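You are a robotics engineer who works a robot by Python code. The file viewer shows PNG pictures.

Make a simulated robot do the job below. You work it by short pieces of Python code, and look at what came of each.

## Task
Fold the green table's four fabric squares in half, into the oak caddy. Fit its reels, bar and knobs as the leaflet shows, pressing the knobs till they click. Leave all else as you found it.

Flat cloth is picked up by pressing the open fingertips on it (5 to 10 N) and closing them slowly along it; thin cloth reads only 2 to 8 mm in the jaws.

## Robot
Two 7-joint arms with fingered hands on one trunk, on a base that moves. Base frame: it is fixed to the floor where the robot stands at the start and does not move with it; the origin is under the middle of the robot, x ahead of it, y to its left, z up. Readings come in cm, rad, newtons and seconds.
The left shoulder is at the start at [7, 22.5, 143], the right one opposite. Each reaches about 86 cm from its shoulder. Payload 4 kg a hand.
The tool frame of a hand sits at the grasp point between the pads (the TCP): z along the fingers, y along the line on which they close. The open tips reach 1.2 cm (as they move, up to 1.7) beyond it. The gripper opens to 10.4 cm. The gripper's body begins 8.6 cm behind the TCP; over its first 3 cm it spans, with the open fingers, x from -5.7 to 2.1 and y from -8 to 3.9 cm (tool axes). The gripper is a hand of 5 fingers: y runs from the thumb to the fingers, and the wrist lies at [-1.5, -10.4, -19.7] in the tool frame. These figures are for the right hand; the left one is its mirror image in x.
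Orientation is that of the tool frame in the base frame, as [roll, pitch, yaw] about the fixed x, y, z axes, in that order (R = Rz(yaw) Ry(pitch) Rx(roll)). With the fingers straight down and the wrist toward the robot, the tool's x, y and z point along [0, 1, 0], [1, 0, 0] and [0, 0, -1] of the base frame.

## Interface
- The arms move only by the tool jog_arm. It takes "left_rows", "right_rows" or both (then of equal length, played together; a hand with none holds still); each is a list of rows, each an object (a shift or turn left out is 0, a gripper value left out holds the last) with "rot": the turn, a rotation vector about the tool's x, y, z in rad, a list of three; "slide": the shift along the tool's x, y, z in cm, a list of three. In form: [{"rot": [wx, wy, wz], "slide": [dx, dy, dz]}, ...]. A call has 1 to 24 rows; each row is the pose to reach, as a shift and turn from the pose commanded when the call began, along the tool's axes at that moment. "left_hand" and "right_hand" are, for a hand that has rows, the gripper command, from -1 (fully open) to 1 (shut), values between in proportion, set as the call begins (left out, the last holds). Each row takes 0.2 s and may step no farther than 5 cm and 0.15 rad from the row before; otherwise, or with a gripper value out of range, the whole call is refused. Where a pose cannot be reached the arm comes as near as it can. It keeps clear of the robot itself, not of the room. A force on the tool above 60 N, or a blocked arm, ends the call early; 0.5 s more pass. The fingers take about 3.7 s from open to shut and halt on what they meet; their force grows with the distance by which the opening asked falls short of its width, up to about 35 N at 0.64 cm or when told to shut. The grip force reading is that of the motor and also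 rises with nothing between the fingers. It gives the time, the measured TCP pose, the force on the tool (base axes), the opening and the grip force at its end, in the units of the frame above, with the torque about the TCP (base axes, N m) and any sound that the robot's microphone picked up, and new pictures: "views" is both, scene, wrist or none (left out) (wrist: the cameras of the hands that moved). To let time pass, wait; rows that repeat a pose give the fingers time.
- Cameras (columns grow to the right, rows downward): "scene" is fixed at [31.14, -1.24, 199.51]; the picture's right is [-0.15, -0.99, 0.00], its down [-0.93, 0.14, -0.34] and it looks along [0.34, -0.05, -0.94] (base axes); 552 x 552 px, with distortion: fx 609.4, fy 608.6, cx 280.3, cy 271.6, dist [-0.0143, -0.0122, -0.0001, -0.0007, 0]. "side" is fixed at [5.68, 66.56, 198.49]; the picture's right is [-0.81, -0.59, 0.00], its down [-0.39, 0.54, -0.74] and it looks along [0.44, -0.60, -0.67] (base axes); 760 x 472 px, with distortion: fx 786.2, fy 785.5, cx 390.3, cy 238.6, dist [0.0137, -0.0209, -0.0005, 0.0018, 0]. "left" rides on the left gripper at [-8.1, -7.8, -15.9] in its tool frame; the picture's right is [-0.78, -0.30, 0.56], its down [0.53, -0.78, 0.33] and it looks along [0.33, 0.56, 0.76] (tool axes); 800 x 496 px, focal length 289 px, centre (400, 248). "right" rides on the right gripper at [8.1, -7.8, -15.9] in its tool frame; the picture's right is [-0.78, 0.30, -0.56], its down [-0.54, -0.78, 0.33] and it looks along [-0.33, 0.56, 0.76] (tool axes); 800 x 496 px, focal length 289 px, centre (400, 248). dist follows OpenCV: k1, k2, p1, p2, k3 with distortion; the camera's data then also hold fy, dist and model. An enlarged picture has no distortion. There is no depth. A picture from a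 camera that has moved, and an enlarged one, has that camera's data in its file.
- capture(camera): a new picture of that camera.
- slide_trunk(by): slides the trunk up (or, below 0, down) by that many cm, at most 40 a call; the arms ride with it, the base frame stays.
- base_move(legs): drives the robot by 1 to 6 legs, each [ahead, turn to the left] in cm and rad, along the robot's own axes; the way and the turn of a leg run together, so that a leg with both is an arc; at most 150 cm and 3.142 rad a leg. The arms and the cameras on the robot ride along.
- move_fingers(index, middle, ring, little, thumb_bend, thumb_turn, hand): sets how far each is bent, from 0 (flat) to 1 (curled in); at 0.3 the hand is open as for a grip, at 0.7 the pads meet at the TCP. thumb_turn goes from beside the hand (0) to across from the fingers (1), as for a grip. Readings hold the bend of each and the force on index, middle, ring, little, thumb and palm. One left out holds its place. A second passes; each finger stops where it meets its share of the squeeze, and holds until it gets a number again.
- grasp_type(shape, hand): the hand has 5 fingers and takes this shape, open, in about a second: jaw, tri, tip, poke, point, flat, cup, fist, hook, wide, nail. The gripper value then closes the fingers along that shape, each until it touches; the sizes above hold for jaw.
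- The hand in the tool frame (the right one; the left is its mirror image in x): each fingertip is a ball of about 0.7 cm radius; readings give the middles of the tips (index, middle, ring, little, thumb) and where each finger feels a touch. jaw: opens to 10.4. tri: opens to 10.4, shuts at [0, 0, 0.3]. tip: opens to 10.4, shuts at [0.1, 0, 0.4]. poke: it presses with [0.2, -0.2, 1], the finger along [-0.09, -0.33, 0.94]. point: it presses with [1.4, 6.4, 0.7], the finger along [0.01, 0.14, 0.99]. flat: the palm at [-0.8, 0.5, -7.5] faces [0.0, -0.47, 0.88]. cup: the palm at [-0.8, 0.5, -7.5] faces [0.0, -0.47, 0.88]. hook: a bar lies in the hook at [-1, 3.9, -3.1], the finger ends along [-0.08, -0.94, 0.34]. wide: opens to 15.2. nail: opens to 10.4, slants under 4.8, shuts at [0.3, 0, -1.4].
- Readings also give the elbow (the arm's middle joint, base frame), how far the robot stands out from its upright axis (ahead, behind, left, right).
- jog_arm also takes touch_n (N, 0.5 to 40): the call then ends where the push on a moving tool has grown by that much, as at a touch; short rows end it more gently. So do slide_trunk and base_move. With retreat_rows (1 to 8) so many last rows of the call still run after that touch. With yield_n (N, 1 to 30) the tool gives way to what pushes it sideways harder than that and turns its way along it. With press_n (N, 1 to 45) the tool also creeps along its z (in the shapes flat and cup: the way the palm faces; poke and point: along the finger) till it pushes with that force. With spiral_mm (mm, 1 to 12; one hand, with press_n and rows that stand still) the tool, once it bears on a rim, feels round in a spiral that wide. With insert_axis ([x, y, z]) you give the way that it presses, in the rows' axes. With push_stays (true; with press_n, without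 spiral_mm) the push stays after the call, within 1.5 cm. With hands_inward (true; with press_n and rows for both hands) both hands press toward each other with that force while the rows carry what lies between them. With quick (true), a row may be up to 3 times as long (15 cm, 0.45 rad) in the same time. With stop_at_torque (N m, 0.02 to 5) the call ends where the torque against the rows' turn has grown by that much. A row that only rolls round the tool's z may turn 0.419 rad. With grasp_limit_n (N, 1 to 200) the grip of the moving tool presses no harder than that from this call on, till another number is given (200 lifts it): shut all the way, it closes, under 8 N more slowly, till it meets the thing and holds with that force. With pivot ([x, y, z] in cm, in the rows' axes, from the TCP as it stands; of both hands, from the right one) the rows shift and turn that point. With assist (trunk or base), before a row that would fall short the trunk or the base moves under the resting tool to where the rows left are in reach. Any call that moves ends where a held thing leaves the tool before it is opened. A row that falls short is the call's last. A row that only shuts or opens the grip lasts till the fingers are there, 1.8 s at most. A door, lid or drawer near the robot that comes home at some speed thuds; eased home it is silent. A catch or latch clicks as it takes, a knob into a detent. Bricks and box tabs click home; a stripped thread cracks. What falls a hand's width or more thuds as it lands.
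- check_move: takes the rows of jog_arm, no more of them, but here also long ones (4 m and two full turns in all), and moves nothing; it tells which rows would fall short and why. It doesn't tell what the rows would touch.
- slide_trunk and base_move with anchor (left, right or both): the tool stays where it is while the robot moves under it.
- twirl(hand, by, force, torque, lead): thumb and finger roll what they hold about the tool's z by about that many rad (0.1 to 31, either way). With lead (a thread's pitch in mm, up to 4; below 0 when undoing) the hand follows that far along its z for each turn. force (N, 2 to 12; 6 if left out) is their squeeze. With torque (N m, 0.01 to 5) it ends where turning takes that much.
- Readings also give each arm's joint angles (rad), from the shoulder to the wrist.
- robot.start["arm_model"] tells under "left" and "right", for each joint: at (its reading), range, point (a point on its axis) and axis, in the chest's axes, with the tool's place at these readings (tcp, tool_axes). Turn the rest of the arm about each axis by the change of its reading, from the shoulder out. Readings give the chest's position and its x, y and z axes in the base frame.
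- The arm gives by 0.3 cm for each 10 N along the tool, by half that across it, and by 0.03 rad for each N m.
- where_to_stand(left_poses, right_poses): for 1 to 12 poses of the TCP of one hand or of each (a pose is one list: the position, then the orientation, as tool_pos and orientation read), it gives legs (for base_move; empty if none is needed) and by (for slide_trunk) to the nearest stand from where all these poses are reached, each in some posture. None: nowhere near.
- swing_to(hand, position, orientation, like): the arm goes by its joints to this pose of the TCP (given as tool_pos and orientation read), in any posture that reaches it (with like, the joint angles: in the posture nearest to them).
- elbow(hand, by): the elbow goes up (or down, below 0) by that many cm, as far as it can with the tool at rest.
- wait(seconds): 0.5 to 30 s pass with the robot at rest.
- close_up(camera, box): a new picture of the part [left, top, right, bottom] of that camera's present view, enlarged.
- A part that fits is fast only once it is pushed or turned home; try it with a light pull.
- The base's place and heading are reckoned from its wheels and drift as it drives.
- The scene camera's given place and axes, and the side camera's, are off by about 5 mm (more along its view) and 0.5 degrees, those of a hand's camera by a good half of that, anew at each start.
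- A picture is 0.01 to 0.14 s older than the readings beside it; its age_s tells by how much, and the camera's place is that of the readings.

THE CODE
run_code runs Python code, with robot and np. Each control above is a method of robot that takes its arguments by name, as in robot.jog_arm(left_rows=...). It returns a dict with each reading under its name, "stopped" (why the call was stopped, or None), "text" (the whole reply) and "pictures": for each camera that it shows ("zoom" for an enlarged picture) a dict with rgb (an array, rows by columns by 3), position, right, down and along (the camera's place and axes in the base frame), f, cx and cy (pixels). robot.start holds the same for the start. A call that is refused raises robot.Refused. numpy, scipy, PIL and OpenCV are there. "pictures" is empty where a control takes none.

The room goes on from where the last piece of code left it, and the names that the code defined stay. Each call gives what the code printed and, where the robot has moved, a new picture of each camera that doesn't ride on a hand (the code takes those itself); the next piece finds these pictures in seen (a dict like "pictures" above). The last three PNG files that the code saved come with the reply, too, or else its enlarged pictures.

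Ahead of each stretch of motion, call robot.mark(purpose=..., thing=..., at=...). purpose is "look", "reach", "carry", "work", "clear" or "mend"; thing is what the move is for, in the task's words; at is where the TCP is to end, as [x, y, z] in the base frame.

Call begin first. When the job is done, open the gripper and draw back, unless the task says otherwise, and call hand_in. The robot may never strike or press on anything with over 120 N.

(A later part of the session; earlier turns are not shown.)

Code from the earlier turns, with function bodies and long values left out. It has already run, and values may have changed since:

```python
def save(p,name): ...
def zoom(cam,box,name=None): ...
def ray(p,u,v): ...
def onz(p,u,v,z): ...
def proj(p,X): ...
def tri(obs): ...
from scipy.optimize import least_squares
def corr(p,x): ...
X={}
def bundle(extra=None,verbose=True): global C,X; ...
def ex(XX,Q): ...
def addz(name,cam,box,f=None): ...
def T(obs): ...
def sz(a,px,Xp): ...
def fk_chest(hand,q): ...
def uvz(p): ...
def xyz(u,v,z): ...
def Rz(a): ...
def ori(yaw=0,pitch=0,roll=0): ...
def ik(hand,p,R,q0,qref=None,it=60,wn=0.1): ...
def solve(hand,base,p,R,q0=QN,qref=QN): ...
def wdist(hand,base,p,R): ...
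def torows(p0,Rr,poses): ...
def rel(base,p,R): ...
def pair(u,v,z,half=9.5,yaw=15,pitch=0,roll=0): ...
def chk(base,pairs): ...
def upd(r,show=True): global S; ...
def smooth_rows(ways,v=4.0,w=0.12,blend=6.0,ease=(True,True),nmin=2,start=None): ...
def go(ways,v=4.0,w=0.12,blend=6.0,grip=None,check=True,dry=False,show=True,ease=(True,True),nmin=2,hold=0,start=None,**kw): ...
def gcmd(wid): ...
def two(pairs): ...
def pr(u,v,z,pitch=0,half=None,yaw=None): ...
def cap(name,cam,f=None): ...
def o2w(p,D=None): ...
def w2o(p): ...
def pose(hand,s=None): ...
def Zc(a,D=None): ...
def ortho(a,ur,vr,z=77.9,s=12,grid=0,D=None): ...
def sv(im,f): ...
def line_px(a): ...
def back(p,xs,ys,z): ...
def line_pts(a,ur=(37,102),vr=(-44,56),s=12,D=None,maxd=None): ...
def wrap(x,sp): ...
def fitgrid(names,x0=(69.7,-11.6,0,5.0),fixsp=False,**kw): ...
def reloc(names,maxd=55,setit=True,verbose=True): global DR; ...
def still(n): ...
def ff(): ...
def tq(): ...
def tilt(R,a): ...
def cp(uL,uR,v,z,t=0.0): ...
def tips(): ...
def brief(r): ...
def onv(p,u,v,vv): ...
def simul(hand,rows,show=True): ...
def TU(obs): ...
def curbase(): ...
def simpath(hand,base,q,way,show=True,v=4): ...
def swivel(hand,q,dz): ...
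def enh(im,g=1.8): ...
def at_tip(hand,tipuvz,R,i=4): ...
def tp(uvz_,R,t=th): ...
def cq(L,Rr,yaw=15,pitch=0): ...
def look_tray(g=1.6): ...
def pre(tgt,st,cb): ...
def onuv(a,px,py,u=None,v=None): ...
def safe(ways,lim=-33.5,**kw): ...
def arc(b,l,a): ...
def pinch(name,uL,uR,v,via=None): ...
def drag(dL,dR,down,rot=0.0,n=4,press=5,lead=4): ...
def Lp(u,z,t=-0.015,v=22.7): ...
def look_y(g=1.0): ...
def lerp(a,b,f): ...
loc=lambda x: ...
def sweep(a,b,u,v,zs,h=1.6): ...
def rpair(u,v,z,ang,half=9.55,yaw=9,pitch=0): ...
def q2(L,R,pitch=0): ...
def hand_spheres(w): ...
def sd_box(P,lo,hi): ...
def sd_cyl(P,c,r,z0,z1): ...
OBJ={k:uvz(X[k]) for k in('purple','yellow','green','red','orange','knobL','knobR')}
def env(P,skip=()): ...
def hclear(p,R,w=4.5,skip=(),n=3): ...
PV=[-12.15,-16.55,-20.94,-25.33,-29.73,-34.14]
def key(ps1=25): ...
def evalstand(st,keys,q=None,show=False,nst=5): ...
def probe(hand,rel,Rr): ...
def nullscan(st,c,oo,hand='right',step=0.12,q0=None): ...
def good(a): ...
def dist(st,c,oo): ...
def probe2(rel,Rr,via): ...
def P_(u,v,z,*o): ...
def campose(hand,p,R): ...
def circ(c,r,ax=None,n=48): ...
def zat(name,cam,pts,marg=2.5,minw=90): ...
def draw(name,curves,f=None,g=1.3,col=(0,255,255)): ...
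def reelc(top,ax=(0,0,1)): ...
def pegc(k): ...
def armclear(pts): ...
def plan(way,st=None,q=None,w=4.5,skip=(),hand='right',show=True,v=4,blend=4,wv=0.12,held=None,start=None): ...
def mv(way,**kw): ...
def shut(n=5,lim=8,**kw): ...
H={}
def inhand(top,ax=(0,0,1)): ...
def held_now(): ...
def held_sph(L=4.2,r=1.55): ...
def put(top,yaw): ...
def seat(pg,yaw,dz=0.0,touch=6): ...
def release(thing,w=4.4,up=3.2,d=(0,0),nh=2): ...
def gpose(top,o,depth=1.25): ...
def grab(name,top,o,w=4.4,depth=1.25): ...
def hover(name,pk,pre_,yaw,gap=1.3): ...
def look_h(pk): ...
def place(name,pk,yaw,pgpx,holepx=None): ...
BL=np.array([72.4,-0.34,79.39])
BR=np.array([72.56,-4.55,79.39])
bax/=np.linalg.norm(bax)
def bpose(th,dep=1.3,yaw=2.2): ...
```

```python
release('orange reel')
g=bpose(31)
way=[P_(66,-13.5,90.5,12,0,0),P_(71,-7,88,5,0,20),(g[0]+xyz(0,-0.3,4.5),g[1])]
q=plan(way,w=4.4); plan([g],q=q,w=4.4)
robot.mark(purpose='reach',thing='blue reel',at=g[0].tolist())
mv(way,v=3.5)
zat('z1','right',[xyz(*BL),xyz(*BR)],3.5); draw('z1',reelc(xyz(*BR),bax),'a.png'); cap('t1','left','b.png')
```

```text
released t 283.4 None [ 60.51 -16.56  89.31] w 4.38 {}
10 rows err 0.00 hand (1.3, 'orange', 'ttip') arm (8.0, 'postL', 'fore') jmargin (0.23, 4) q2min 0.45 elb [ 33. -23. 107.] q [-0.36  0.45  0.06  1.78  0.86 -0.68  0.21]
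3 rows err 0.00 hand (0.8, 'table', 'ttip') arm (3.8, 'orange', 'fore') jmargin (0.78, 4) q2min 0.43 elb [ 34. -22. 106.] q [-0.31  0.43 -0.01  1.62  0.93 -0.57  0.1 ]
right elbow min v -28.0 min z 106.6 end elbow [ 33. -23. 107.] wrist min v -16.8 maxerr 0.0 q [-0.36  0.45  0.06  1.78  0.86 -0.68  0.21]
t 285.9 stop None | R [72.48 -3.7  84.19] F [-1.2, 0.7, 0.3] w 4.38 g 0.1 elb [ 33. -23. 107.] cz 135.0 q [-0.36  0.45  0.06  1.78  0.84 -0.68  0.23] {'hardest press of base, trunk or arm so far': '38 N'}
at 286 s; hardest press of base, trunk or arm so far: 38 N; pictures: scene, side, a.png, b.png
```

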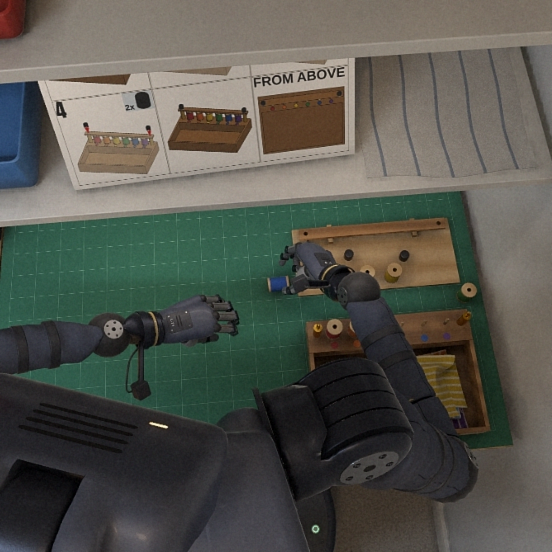

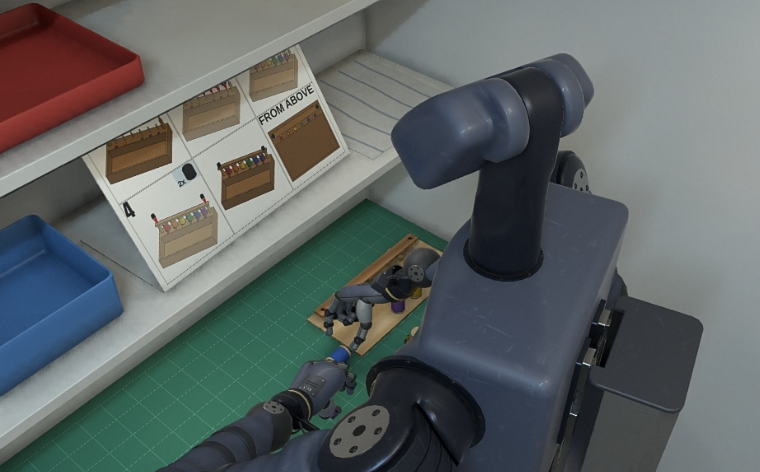

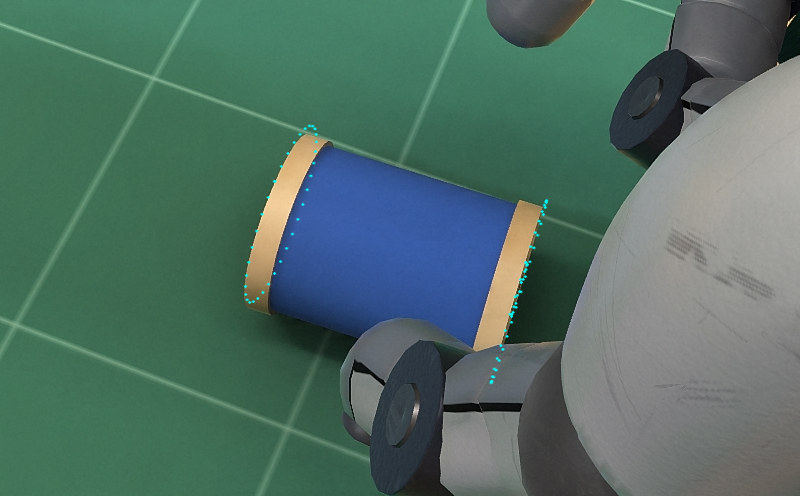

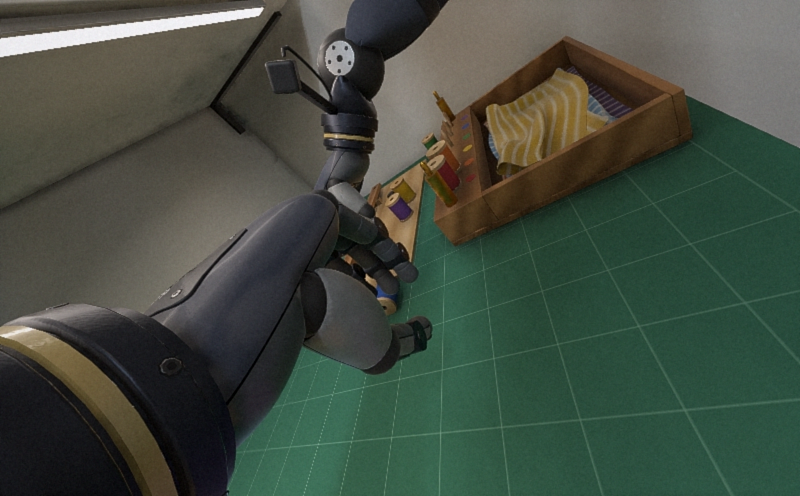

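```python
BL[0]-=0.14; BR[0]-=0.14
g=bpose(31); g=(g[0]+xyz(0.06,0,0),g[1])
robot.mark(purpose='reach',thing='blue reel',at=g[0].tolist())
mv([g],v=1.6)
shut(1)
zat('z1','right',[xyz(*BL),xyz(*BR)],3.5); draw('z1',reelc(xyz(*BR),bax),'a.png')
```

```text
right elbow min v -23.3 min z 106.0 end elbow [ 34. -23. 106.] wrist min v -15.4 maxerr 0.0 q [-0.32  0.44 -0.01  1.62  0.92 -0.57  0.11]
t 287.3 stop None | R [72.47 -3.45 79.64] F [-2.7, -0.4, 0.8] w 4.38 g 0.1 elb [ 34. -23. 106.] cz 135.0 q [-0.32  0.45 -0.02  1.62  0.92 -0.56  0.11] {'hardest press of base, trunk or arm so far': '38 N'}
t 288.8 None [72.46 -3.46 79.62] w 2.4 g 7.7 F [-2.9, -0.6, 0.7] tips [-0.02, 1.73, 0.4] [0.01, -2.19, 0.33] ff [7.3, 0.0, 0.1, 0.0, 7.2, 0.0]
at 289 s; hardest press of base, trunk or arm so far: 38 N; pictures: scene, side, a.png
```

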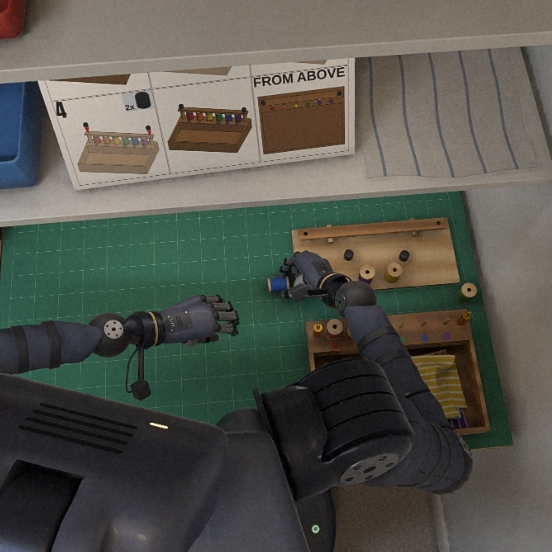

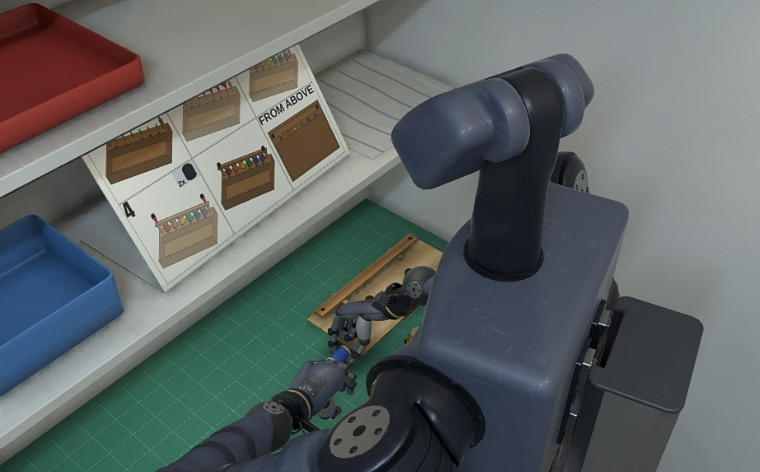

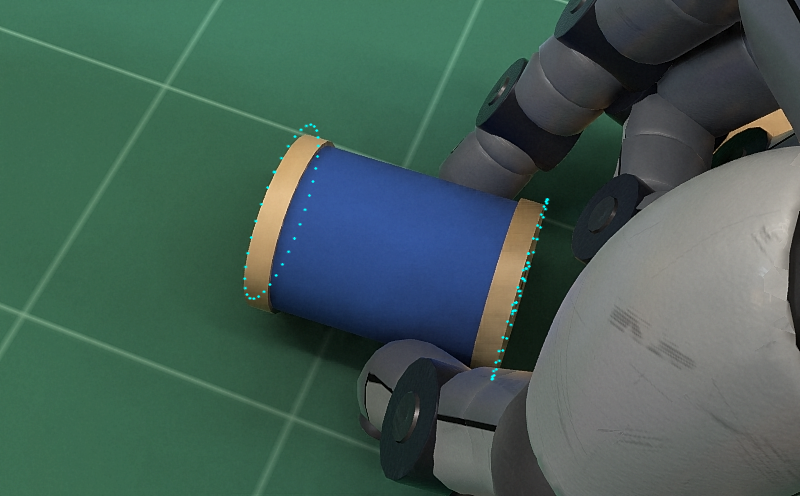

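```python
t_=xyz(BR[0]-0.07,BR[1],79.39); b_=xyz(BL[0]-0.19,BL[1],79.39); inhand(t_,(t_-b_)/np.linalg.norm(t_-b_)); H['lean']=(0,-59)
pre_=[P_(72.4,-4.2,84.5,2,0,29),P_(71,-12,90,3,0,0),P_(66,-24,93,4,0,-42)]
way=pre_+[put(X['p5']+[0,0,6.0],5)]
q=plan(way,w=2.8,held=held_sph(),v=3.5); plan([put(X['p5']+[0,0,1.14],5)],q=q,w=4.4,skip=('p5',))
go({'right':way},dry=True,v=3.5,blend=4);
```

```text
in hand [-1.04 -0.16 -0.36] [-0.855  0.022 -0.518]
16 rows err 0.00 hand (1.9, 'table', 'ttip') arm (5.0, 'orange', 'fore') jmargin (0.28, 4) q2min 0.45 elb [ 22. -26. 113.] q [-0.81  0.46  0.04  2.1  -0.88 -1.13  0.52] held (1.1, 'table')
3 rows err 0.00 hand (2.1, 'caddy', 'ttip') arm (9.4, 'caddy', 'fore') jmargin (0.36, 1) q2min 0.43 elb [ 23. -25. 111.] q [-0.74  0.43 -0.01  1.93 -0.98 -1.06  0.63]
16 rows: every row is in reach
at 289 s; hardest press of base, trunk or arm so far: 38 N; pictures: scene, side
```

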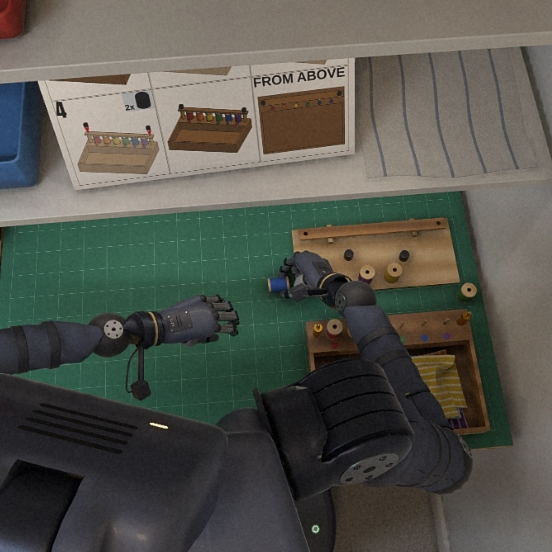

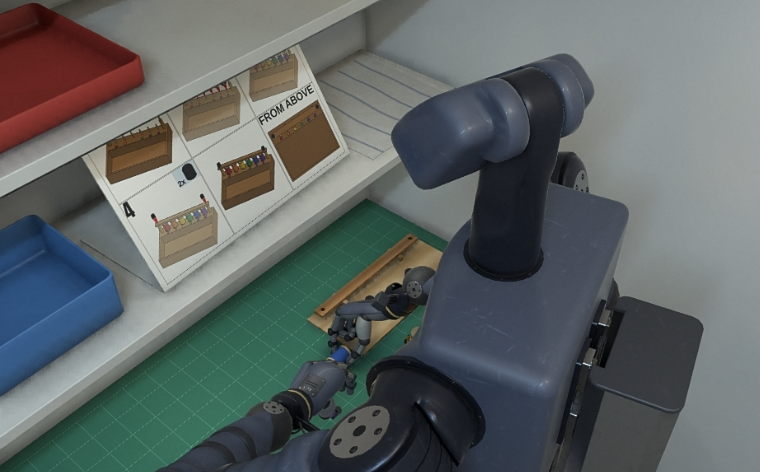

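```python
hover('blue','p5',pre_,5,gap=1.8)
t,a=held_now(); zat('z3','scene',[t,X['p5']-[0,0,3]],4); draw('z3',reelc(t,a)+pegc('p5'),'c.png')
```

```text
16 rows err 0.00 hand (1.9, 'table', 'ttip') arm (5.0, 'orange', 'fore') jmargin (0.28, 4) q2min 0.45 elb [ 22. -26. 113.] q [-0.81  0.46  0.04  2.1  -0.88 -1.13  0.52] held (1.1, 'table')
3 rows err 0.00 hand (2.1, 'caddy', 'ttip') arm (9.4, 'caddy', 'fore') jmargin (0.36, 1) q2min 0.43 elb [ 23. -25. 111.] q [-0.74  0.43 -0.01  1.93 -0.98 -1.06  0.63]
right elbow min v -27.0 min z 106.3 end elbow [ 22. -26. 113.] wrist min v -15.4 maxerr 0.0 q [-0.81  0.46  0.04  2.1  -0.88 -1.13  0.52]
t 292.4 stop None | R [ 60.6  -29.43  91.09] F [-0.6, 1.6, 0.4] w 2.42 g 7.6 elb [ 22. -26. 113.] cz 135.0 q [-0.81  0.45  0.05  2.11 -0.88 -1.12  0.5 ] {'hardest press of base, trunk or arm so far': '38 N'}
at 292 s; hardest press of base, trunk or arm so far: 38 N; pictures: scene, side, a.png, b.png, c.png
```

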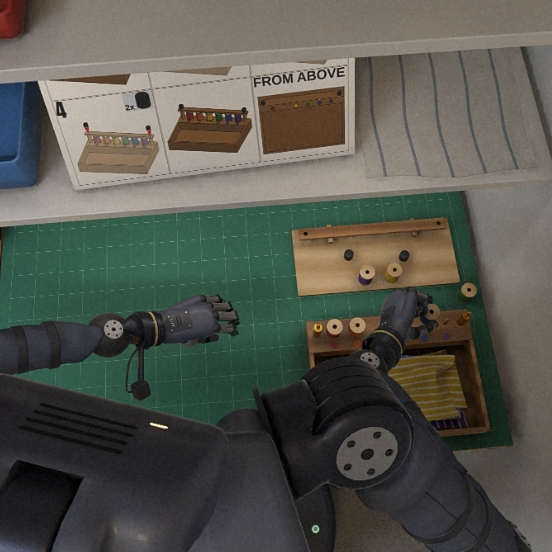

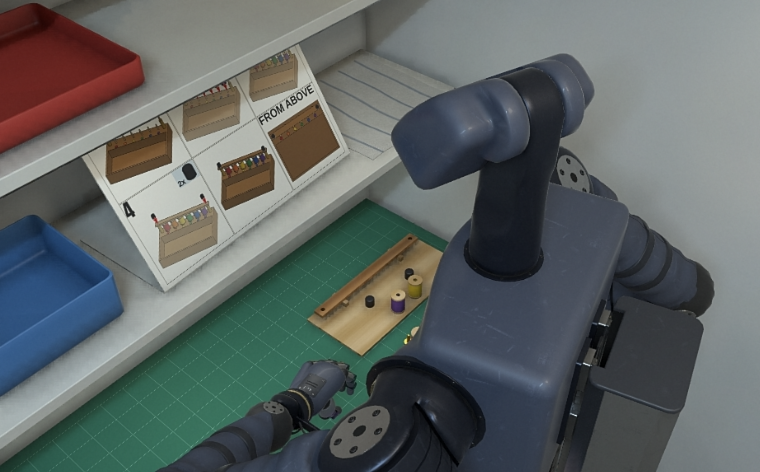

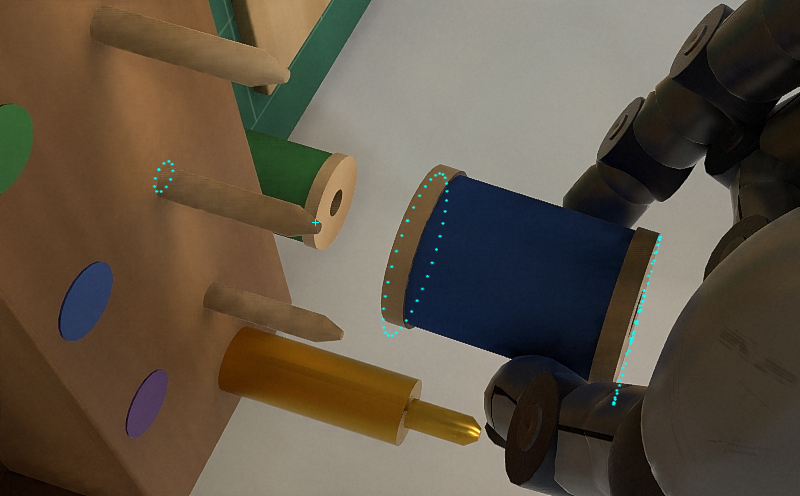

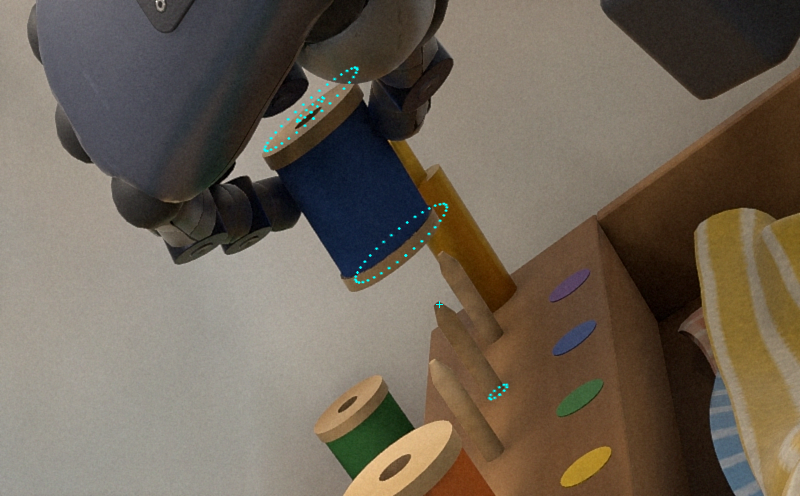

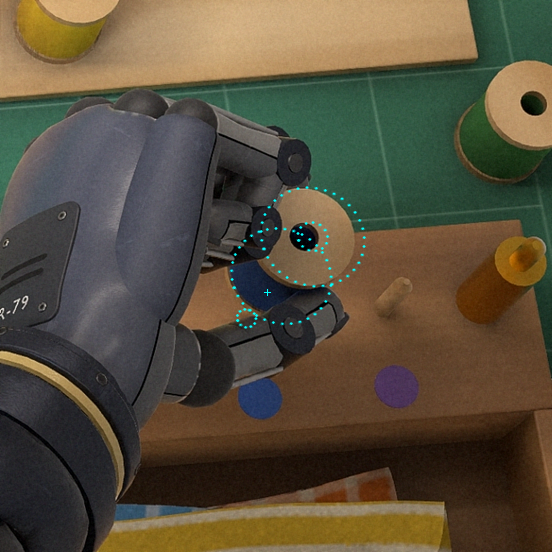

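```python
print('scene resid',[(np.array(px)-proj(Zc('z3'),X[k])).round(1) for k,px in [('p6',(406,282)),('postR',(538,244)),('dpu',(396,387)),('dbl',(260,398))]])
print('right resid',[(np.array(px)-proj(Zc('z1'),X[k])).round(1) for k,px in [('p5',(320,229)),('p4',(288,77)),('p6',(342,335)),('postR',(479,433))]])
print('left resid',[(np.array(px)-proj(Zc('z2'),X[k])).round(1) for k,px in [('p5',(438,305)),('p4',(433,360)),('p6',(442,252))]])
def fit_reel(obs,offs,L=4.2):
    t,a=held_now()
    def f(x):
        tt=t+x[:3]; aa=a+[x[3],x[4],0]; aa/=np.linalg.norm(aa)
        return np.concatenate([proj(Zc(n),tt-aa*L*s)+offs[n]-np.array(px) for n,s,px in obs]+[x[:3]*2,x[3:]*20])
    s=least_squares(f,np.zeros(5)); tt=t+s.x[:3]; aa=a+[s.x[3],s.x[4],0]; aa/=np.linalg.norm(aa)
    print('top',uvz(tt).round(2),'bot',uvz(tt-aa*L).round(2),'res',s.fun[:-5].round(1)); return tt,aa
offs={'z3':np.array([406,282])-proj(Zc('z3'),X['p6']),'z1':np.array([320,229])-proj(Zc('z1'),X['p5']),'z2':np.array([438,305])-proj(Zc('z2'),X['p5'])}
tt,aa=fit_reel([('z3',0,(304,236)),('z2',0,(309,117)),('z2',1,(394,253)),('z1',1,(414,244)),('z1',0,(637,316))],offs)
```

```text
scene resid [array([-1.2,  0.7]), array([-0.5, -1.5]), array([-1.1,  0.8]), array([-0.3,  0.8])]
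right resid [array([4.7, 6.6]), array([4.5, 8.1]), array([3.9, 4.3]), array([ 2.9, -0. ])]
left resid [array([-1.8,  0.7]), array([-2., -2.]), array([-1.8, -1.6])]
top [ 60.51 -29.51  92.03] bot [ 60.56 -29.41  87.83] res [ 0.4  1.  -0.1  1.2  2.7  1.5  2.9  0.4 -0.1 -0.1]
at 292 s; hardest press of base, trunk or arm so far: 38 N; pictures: none, as the robot has not moved
```

```python
inhand(tt,aa)
pg=X['p5']
robot.mark(purpose='carry',thing='blue reel',at=put(np.array([pg[0],pg[1],87.05]),5)[0].tolist())
seat(pg,5,-0.04); t,a=held_now(); print(uvz(t).round(2))
zat('z1','right',[t,X['p5']-[0,0,3]],3); draw('z1',reelc(t,a),'a.png')
zat('z3','scene',[t,X['p5']-[0,0,3]],4); draw('z3',reelc(t,a),'c.png')
```

```text
in hand [-0.84 -0.08 -0.43] [-0.868  0.003 -0.497]
right elbow min v -26.1 min z 111.2 end elbow [ 23. -25. 111.] wrist min v -14.3 maxerr 0.0 q [-0.73  0.42 -0.01  1.92 -0.99 -1.07  0.59]
t 295.0 stop None | R [ 60.57 -29.65  86.12] F [-2.9, 0.5, 2.5] w 2.44 g 7.6 elb [ 23. -25. 111.] cz 135.0 q [-0.73  0.42 -0.01  1.92 -0.98 -1.08  0.59] {'hardest press of base, trunk or arm so far': '38 N'}
[ 60.49 -29.7   87.06]
at 295 s; hardest press of base, trunk or arm so far: 38 N; pictures: scene, side, a.png, c.png
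```

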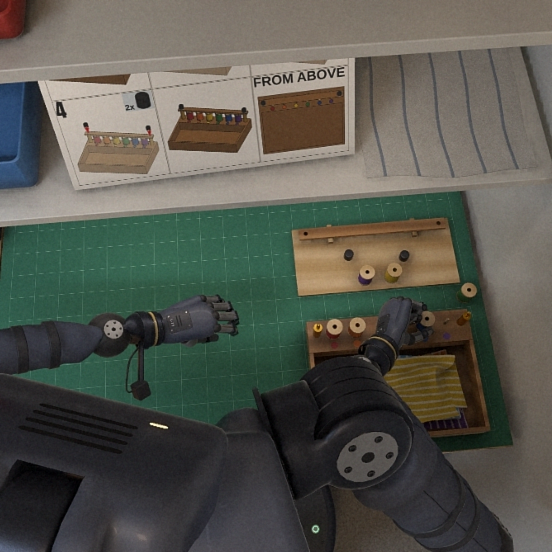

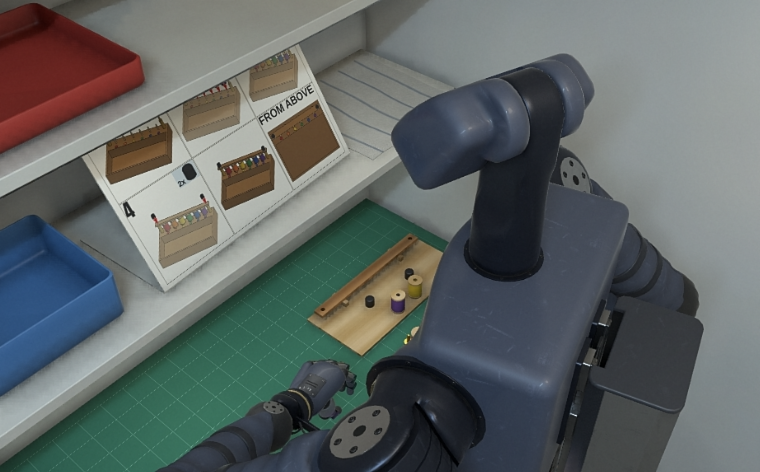

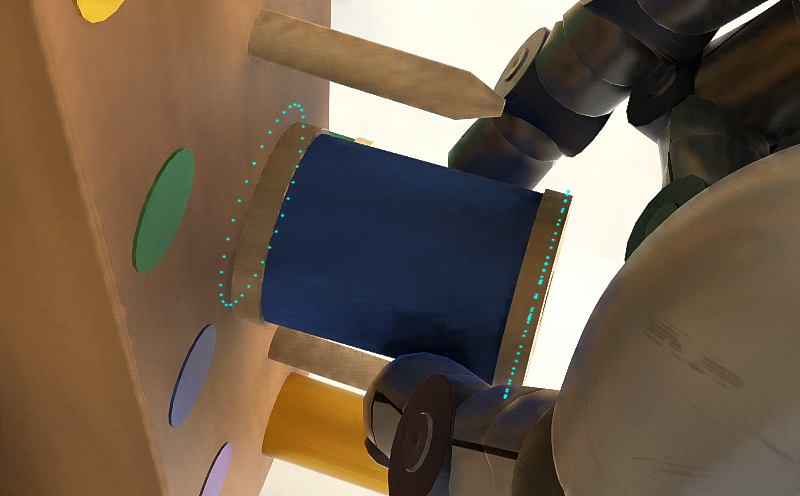

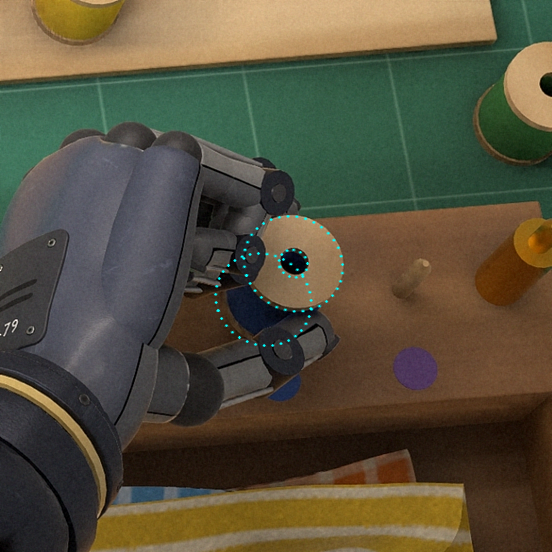

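```python
OBJ['blue']=np.array([60.46,PV[4],87.09])
p,R=pose('right'); up=(p+[0,0,3.2],R)
for og in [(-68,0,-17),(-75,0,-15),(-62,0,-20)]:
    g=gpose(X['green'],og)
    way=[up,P_(65,-32.5,91,-15,0,-42),P_(68,-37.5,89,-50,0,-25),(g[0]+xyz(0.3,1.0,4.2),g[1])]
    q=plan(way[1:],w=4.3,start=up); q=plan([(g[0]+[0,0,2.9],g[1]),g],q=q,w=4.3,skip=('green',),v=2)
    print(hclear(*g,4.3,('green',),4))
```

```text
15 rows err 0.00 hand (1.6, 'blue', 'ttip') arm (5.4, 'lamp', 'fore') jmargin (0.39, 1) q2min 0.32 elb [ 38. -19. 104.] q [-0.14  0.32  0.57  1.6  -0.33 -1.44  0.82]
5 rows err 0.00 hand (1.4, 'wall', 'rPIP') arm (6.5, 'lamp', 'fore') jmargin (0.58, 6) q2min 0.32 elb [ 38. -19. 104.] q [-0.13  0.32  0.56  1.45 -0.34 -1.31  0.87]
[(1.4, 'wall', 'rPIP'), (2.0, 'caddy', 'tIP'), (2.2, 'table', 'ttip'), (3.4, 'board', 'itip')]
16 rows err 0.00 hand (1.6, 'blue', 'ttip') arm (5.1, 'lamp', 'fore') jmargin (0.39, 1) q2min 0.30 elb [ 39. -18. 104.] q [-0.1   0.3   0.6   1.57 -0.36 -1.48  0.89]
5 rows err 0.00 hand (1.5, 'wall', 'rPIP') arm (5.9, 'lamp', 'fore') jmargin (0.54, 6) q2min 0.30 elb [ 39. -18. 104.] q [-0.09  0.3   0.6   1.43 -0.37 -1.35  0.95]
[(1.5, 'wall', 'rPIP'), (2.2, 'table', 'ttip'), (2.4, 'caddy', 'tIP'), (3.3, 'board', 'ttip')]
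14 rows err 0.00 hand (1.6, 'blue', 'ttip') arm (5.6, 'lamp', 'fore') jmargin (0.39, 1) q2min 0.34 elb [ 37. -20. 104.] q [-0.17  0.34  0.54  1.61 -0.32 -1.42  0.75]
5 rows err 0.00 hand (1.5, 'wall', 'rPIP') arm (6.9, 'lamp', 'fore') jmargin (0.61, 6) q2min 0.34 elb [ 38. -19. 104.] q [-0.15  0.34  0.53  1.46 -0.33 -1.29  0.81]
[(1.5, 'wall', 'rPIP'), (1.7, 'caddy', 'tIP'), (2.2, 'table', 'ttip'), (3.2, 'board', 'itip')]
at 295 s; hardest press of base, trunk or arm so far: 38 N; pictures: none, as the robot has not moved
```

```python
release('blue reel',w=4.3)
og=(-66,0,-18); g=gpose(X['green'],og)
way=[P_(65,-32.5,91,-15,0,-42),P_(68,-37.5,89,-50,0,-25),(g[0]+xyz(0.3,1.0,4.2),g[1])]
robot.mark(purpose='reach',thing='green reel',at=g[0].tolist())
mv(way,v=3.5,w=0.13)
zat('z1','right',[X['green'],X['green']-[0,0,4]],5); draw('z1',reelc(X['green']),'a.png'); cap('t2','right','c.png')
zat('z3','scene',[X['p1'],X['p6']],4); draw('z3',sum([reelc(xyz(*OBJ[k]))[:2] for k in('red','orange','blue')],[]),'b.png')
```

```text
released t 297.5 None [ 60.55 -29.66  89.29] w 4.29 {}
right elbow min v -25.4 min z 104.1 end elbow [ 38. -19. 104.] wrist min v -28.1 maxerr 0.0 q [-0.15  0.32  0.56  1.6  -0.33 -1.43  0.79]
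t 300.3 stop None | R [ 67.5  -39.49  85.29] F [-0.9, -0.6, 2.2] w 4.29 g 0.1 elb [ 38. -19. 104.] cz 135.02 q [-0.15  0.33  0.56  1.6  -0.32 -1.43  0.8 ] {'hardest press of base, trunk or arm so far': '38 N'}
at 300 s; hardest press of base, trunk or arm so far: 38 N; pictures: scene, side, a.png, c.png, b.png
```

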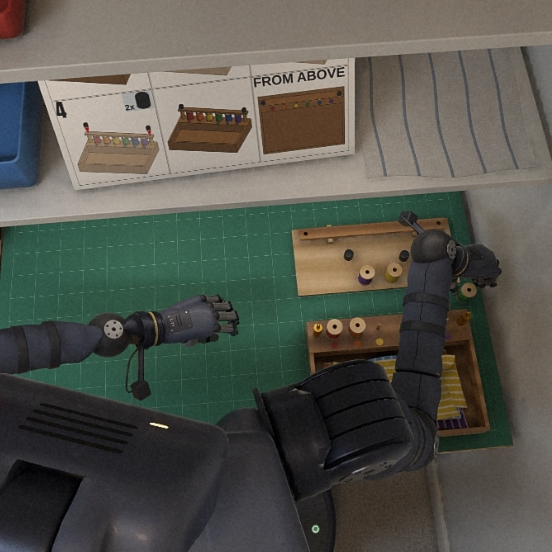

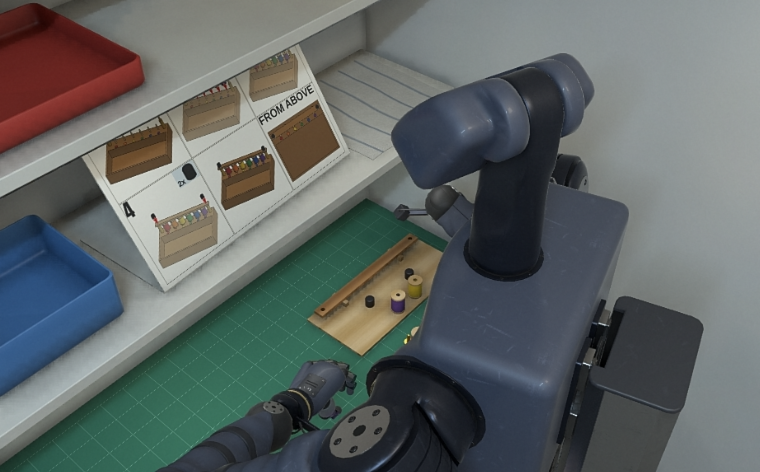

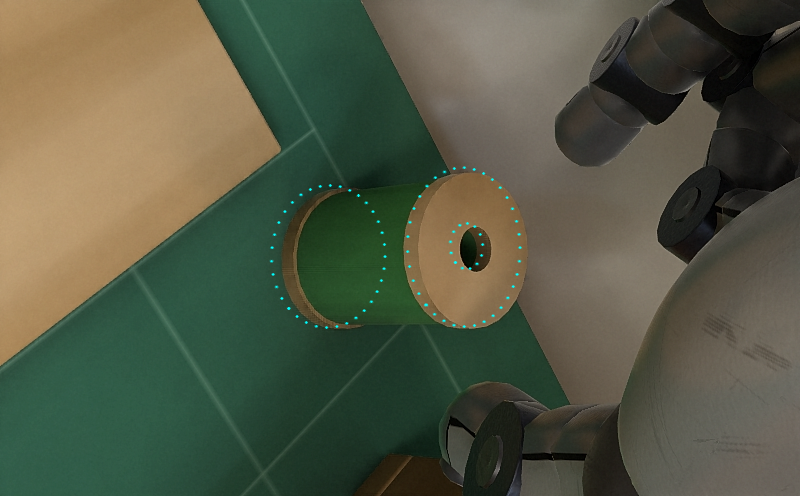

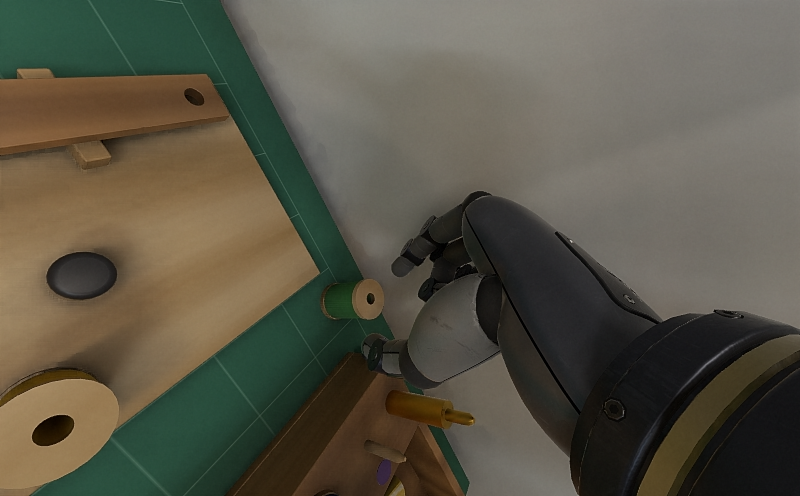

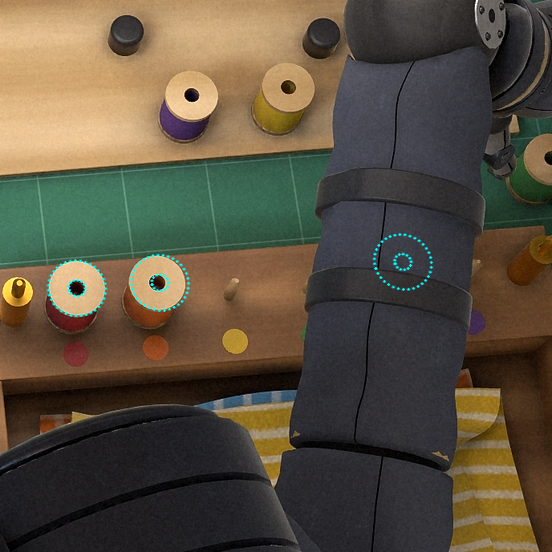

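```python
c=onz(Zc('z1'),475,249,82.06); print(uvz(c).round(2),uvz(X['green']).round(2))
c=0.75*c+0.25*X['green']
grab('green',c,og,w=4.3)
```

```text
[ 66.98 -40.71  82.06] [ 67.14 -40.58  82.04]
5 rows err 0.00 hand (1.4, 'wall', 'rPIP') arm (6.7, 'lamp', 'fore') jmargin (0.59, 6) q2min 0.33 elb [ 38. -19. 104.] q [-0.14  0.33  0.55  1.46 -0.34 -1.3   0.85]
right elbow min v -19.3 min z 104.2 end elbow [ 38. -19. 104.] wrist min v -29.2 maxerr 0.0 q [-0.14  0.33  0.55  1.46 -0.34 -1.3   0.85]
t 301.6 stop None | R [ 67.13 -40.69  81.18] F [-1.6, -1.6, 1.7] w 4.29 g 0.0 elb [ 38. -19. 104.] cz 135.02 q [-0.14  0.32  0.55  1.46 -0.34 -1.3   0.85] {'hardest press of base, trunk or arm so far': '38 N'}
t 303.1 None [ 67.16 -40.69  81.18] w 2.49 g 7.8 F [-1.8, -1.8, 1.8] tips [0.11, 1.73, 0.37] [0.0, -2.24, 0.3] ff [7.6, 0.1, 0.2, 0.1, 7.6, 0.0]
at 303 s; hardest press of base, trunk or arm so far: 38 N; pictures: scene, side, a.png
```

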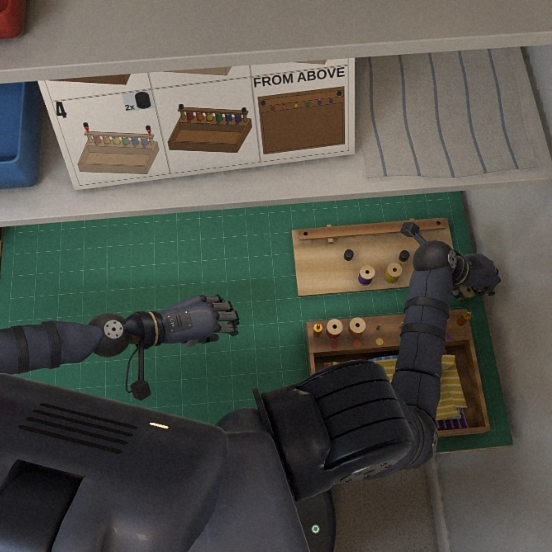

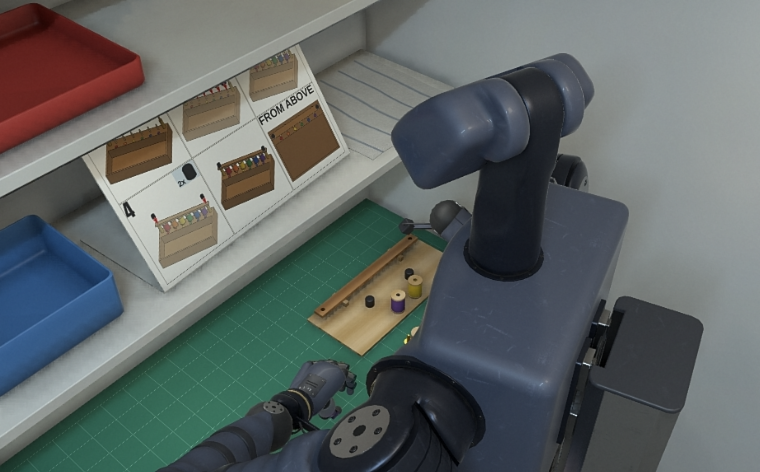

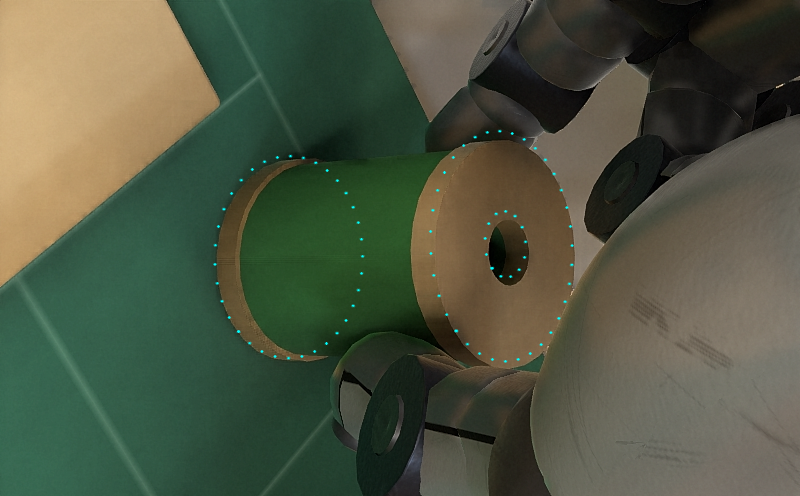

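```python
inhand(onz(Zc('z1'),508,252,82.06)); H['lean']=(0,-18); del OBJ['green']
hover('green','p4',[P_(67.2,-40.4,85,-65,0,-18),P_(67.3,-35,89,-48,0,-18),P_(65,-27.5,91.3,-25,0,-18)],-10)
t,a=held_now(); zat('z3','scene',[t,X['p4']-[0,0,3]],6); draw('z3',reelc(t,a)+pegc('p4')+reelc(xyz(*OBJ['blue']))[:2],'c.png')
```

```text
in hand [-0.48 -0.15 -0.77] [-0.313  0.003 -0.95 ]
11 rows err 0.00 hand (1.4, 'wall', 'rPIP') arm (6.8, 'lamp', 'fore') jmargin (0.25, 4) q2min 0.29 elb [ 20. -22. 111.] q [-0.78  0.3   0.4   2.27 -0.03 -1.06  0.36] held (0.9, 'table')
3 rows err 0.00 hand (2.2, 'caddy', 'ttip') arm (15.0, 'orange', 'fore') jmargin (0.28, 4) q2min 0.26 elb [ 21. -21. 110.] q [-0.74  0.26  0.35  2.13 -0.1  -0.94  0.37]
right elbow min v -22.4 min z 104.2 end elbow [ 20. -22. 111.] wrist min v -29.1 maxerr 0.0 q [-0.78  0.3   0.4   2.27 -0.03 -1.06  0.36]
t 305.7 stop None | R [ 60.67 -25.1   90.65] F [-0.1, 0.3, 0.6] w 2.51 g 7.7 elb [ 20. -23. 112.] cz 135.01 q [-0.78  0.31  0.4   2.27 -0.03 -1.06  0.38] {'hardest press of base, trunk or arm so far': '38 N'}
at 306 s; hardest press of base, trunk or arm so far: 38 N; pictures: scene, side, a.png, b.png, c.png
```

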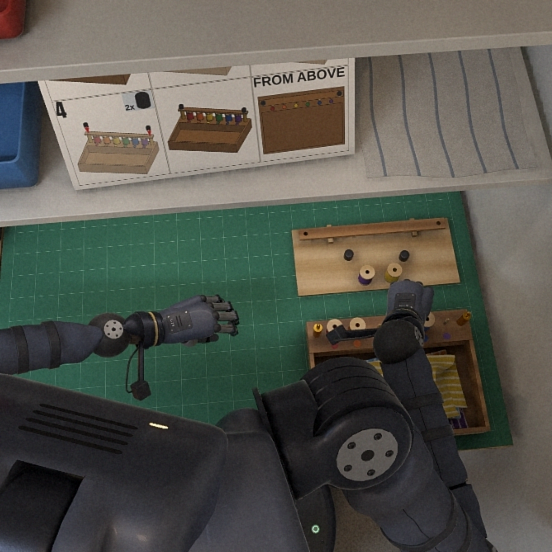

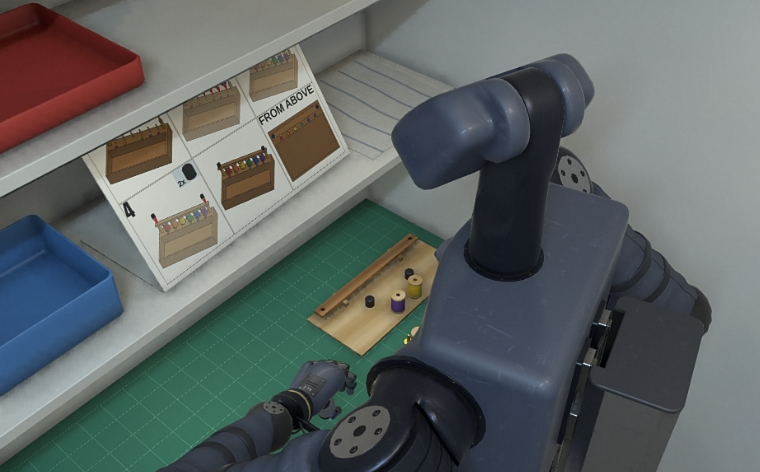

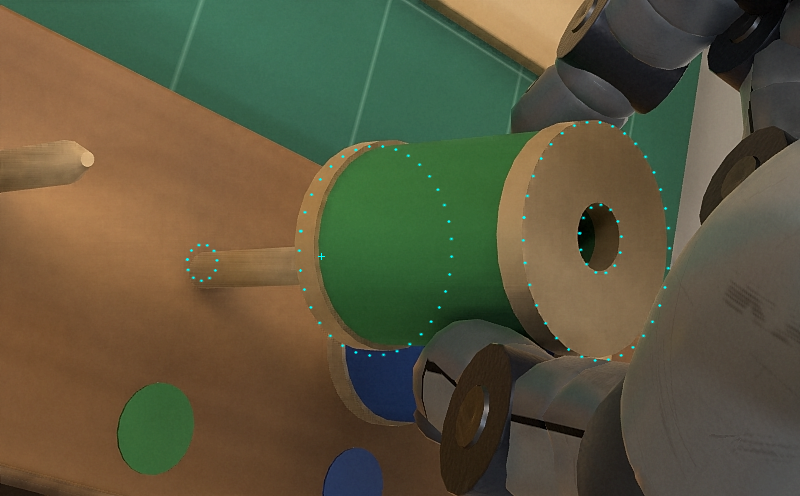

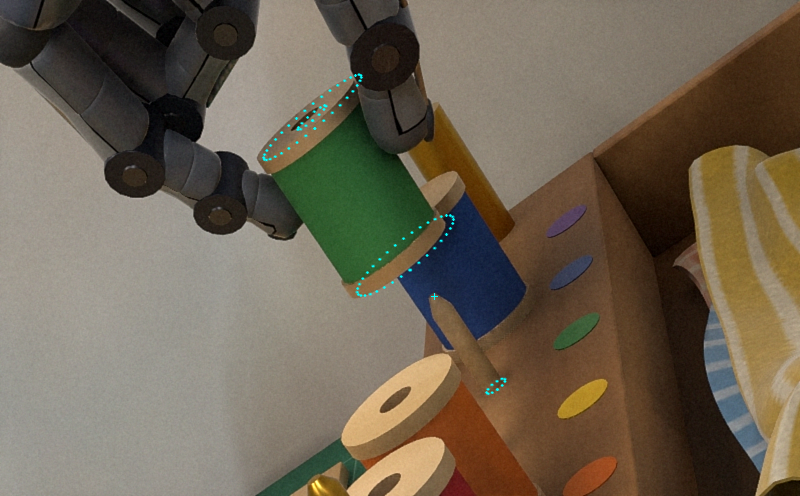

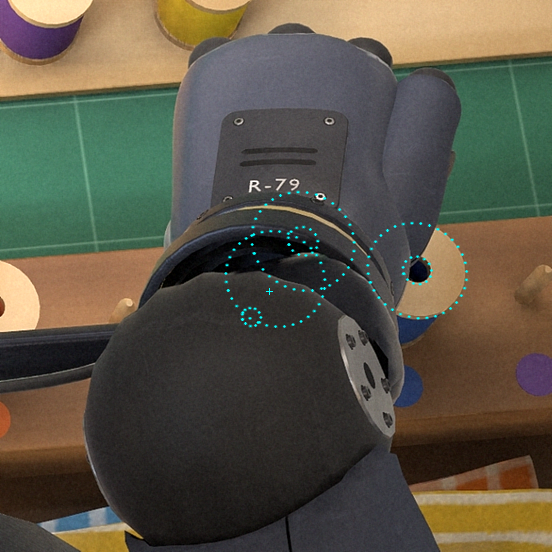

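```python
t,a=held_now(); mb1=proj(Zc('z1'),t-4.2*a); mb2=proj(Zc('z2'),t-4.2*a); mt2=proj(Zc('z2'),t)
offs={'z1':np.array([204,270])-proj(Zc('z1'),X['p4']-[0,0,3.06]),'z2':np.array([433,297])-proj(Zc('z2'),X['p4'])}
tt,aa=fit_reel([('z1',0,(598,236)),('z1',1,mb1+[-5,-6]),('z2',0,(307,119)),('z2',1,mb2+[-8,3])],offs)
inhand(tt,aa)
def place2(name,pk,yaw):
    pg=X[pk]
    robot.mark(purpose='carry',thing=name+' reel',at=put(np.array([pg[0],pg[1],87.05]),yaw)[0].tolist())
    seat(pg,yaw,-0.04); t,a=held_now(); print('top',uvz(t).round(2))
    zat('z1','right',[t,X[pk]-[0,0,3]],3); draw('z1',reelc(t,a),'a.png')
    OBJ[name]=np.array([*uvz(pg)[:2],87.09])
place2('green','p4',-10)
```

```text
top [ 60.52 -25.04  91.63] bot [ 60.6  -24.99  87.43] res [-0.2  0.5  0.1  0.1 -1.4 -0.2  0.5  0.7]
in hand [-0.27 -0.15 -0.95] [-0.321 -0.01  -0.947]
right elbow min v -22.7 min z 110.6 end elbow [ 21. -22. 111.] wrist min v -18.8 maxerr 0.0 q [-0.74  0.28  0.34  2.13 -0.1  -0.96  0.38]
t 308.1 stop None | R [ 60.58 -25.48  86.08] F [-2.1, 0.7, 2.2] w 2.51 g 8.2 elb [ 21. -21. 110.] cz 135.01 q [-0.74  0.28  0.35  2.13 -0.1  -0.96  0.38] {'hardest press of base, trunk or arm so far': '38 N'}
top [ 60.45 -25.41  87.06]
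at 308 s; hardest press of base, trunk or arm so far: 38 N; pictures: scene, side, a.png
```

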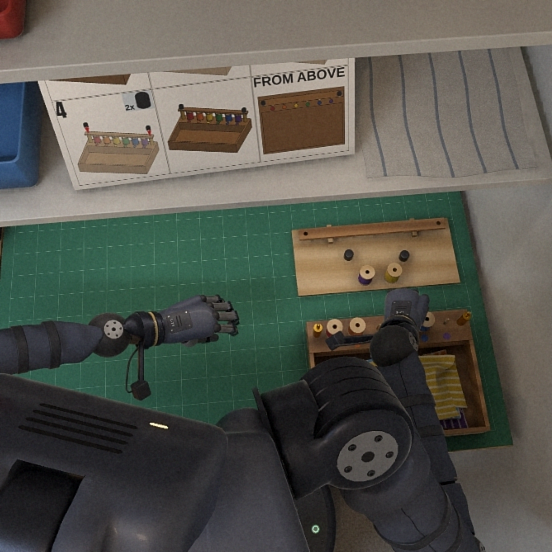

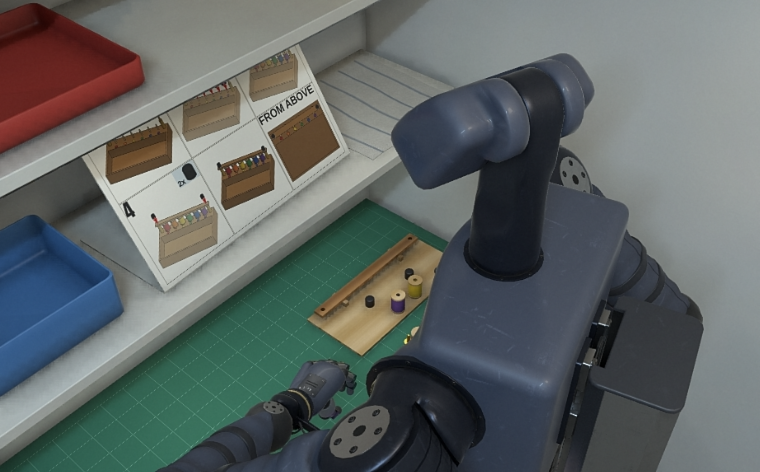

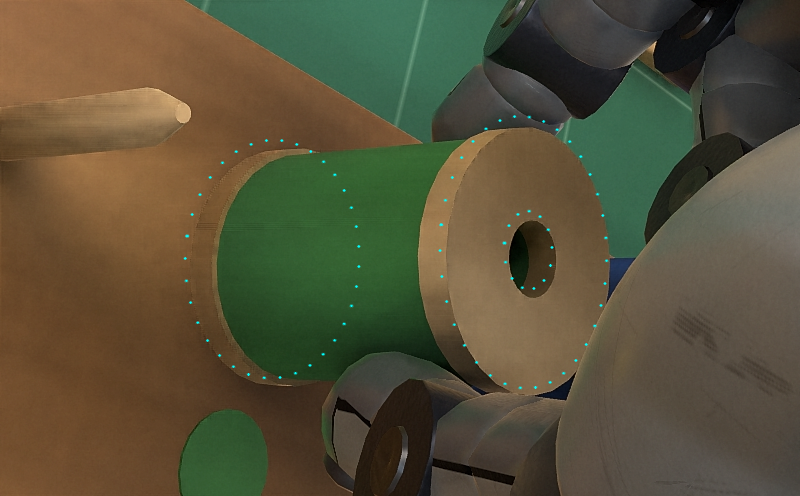

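```python
release('green reel',w=4.3)
oy=(-4,0,-14); g=gpose(X['yellow'],oy)
way=[P_(66,-25.7,89.5,-7,0,-16),(g[0]+xyz(-0.6,0,4.4),g[1])]
q=plan(way,w=4.3); plan([(g[0]+[0,0,2.9],g[1]),g],q=q,w=4.3,skip=('yellow',),v=2)
robot.mark(purpose='reach',thing='yellow reel',at=g[0].tolist())
mv(way,v=3.5,blend=3)
zat('z1','right',[X['yellow'],X['yellow']-[0,0,4],X['purple']],3); draw('z1',reelc(X['yellow'])+reelc(X['purple']),'a.png')
```

```text
released t 310.6 None [ 60.59 -25.47  89.19] w 4.29 {}
5 rows err 0.00 hand (1.1, 'green', 'ttip') arm (9.9, 'shelf', 'fore') jmargin (0.31, 4) q2min 0.33 elb [ 31. -26. 109.] q [-0.47  0.5   0.3   1.9   0.17 -0.96  0.28]
5 rows err 0.00 hand (1.8, 'knobR', 'itip') arm (9.4, 'green', 'fore') jmargin (0.63, 4) q2min 0.46 elb [ 32. -24. 107.] q [-0.41  0.46  0.24  1.75  0.11 -0.85  0.28]
right elbow min v -25.7 min z 108.5 end elbow [ 31. -26. 109.] wrist min v -21.9 maxerr 0.0 q [-0.47  0.5   0.3   1.9   0.17 -0.96  0.28]
t 312.3 stop None | R [ 71.87 -25.89  86.23] F [-0.7, 0.2, -0.3] w 4.29 g 0.1 elb [ 31. -26. 109.] cz 135.07 q [-0.46  0.5   0.29  1.9   0.16 -0.97  0.29] {'hardest press of base, trunk or arm so far': '38 N'}
at 312 s; hardest press of base, trunk or arm so far: 38 N; pictures: scene, side, a.png
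```

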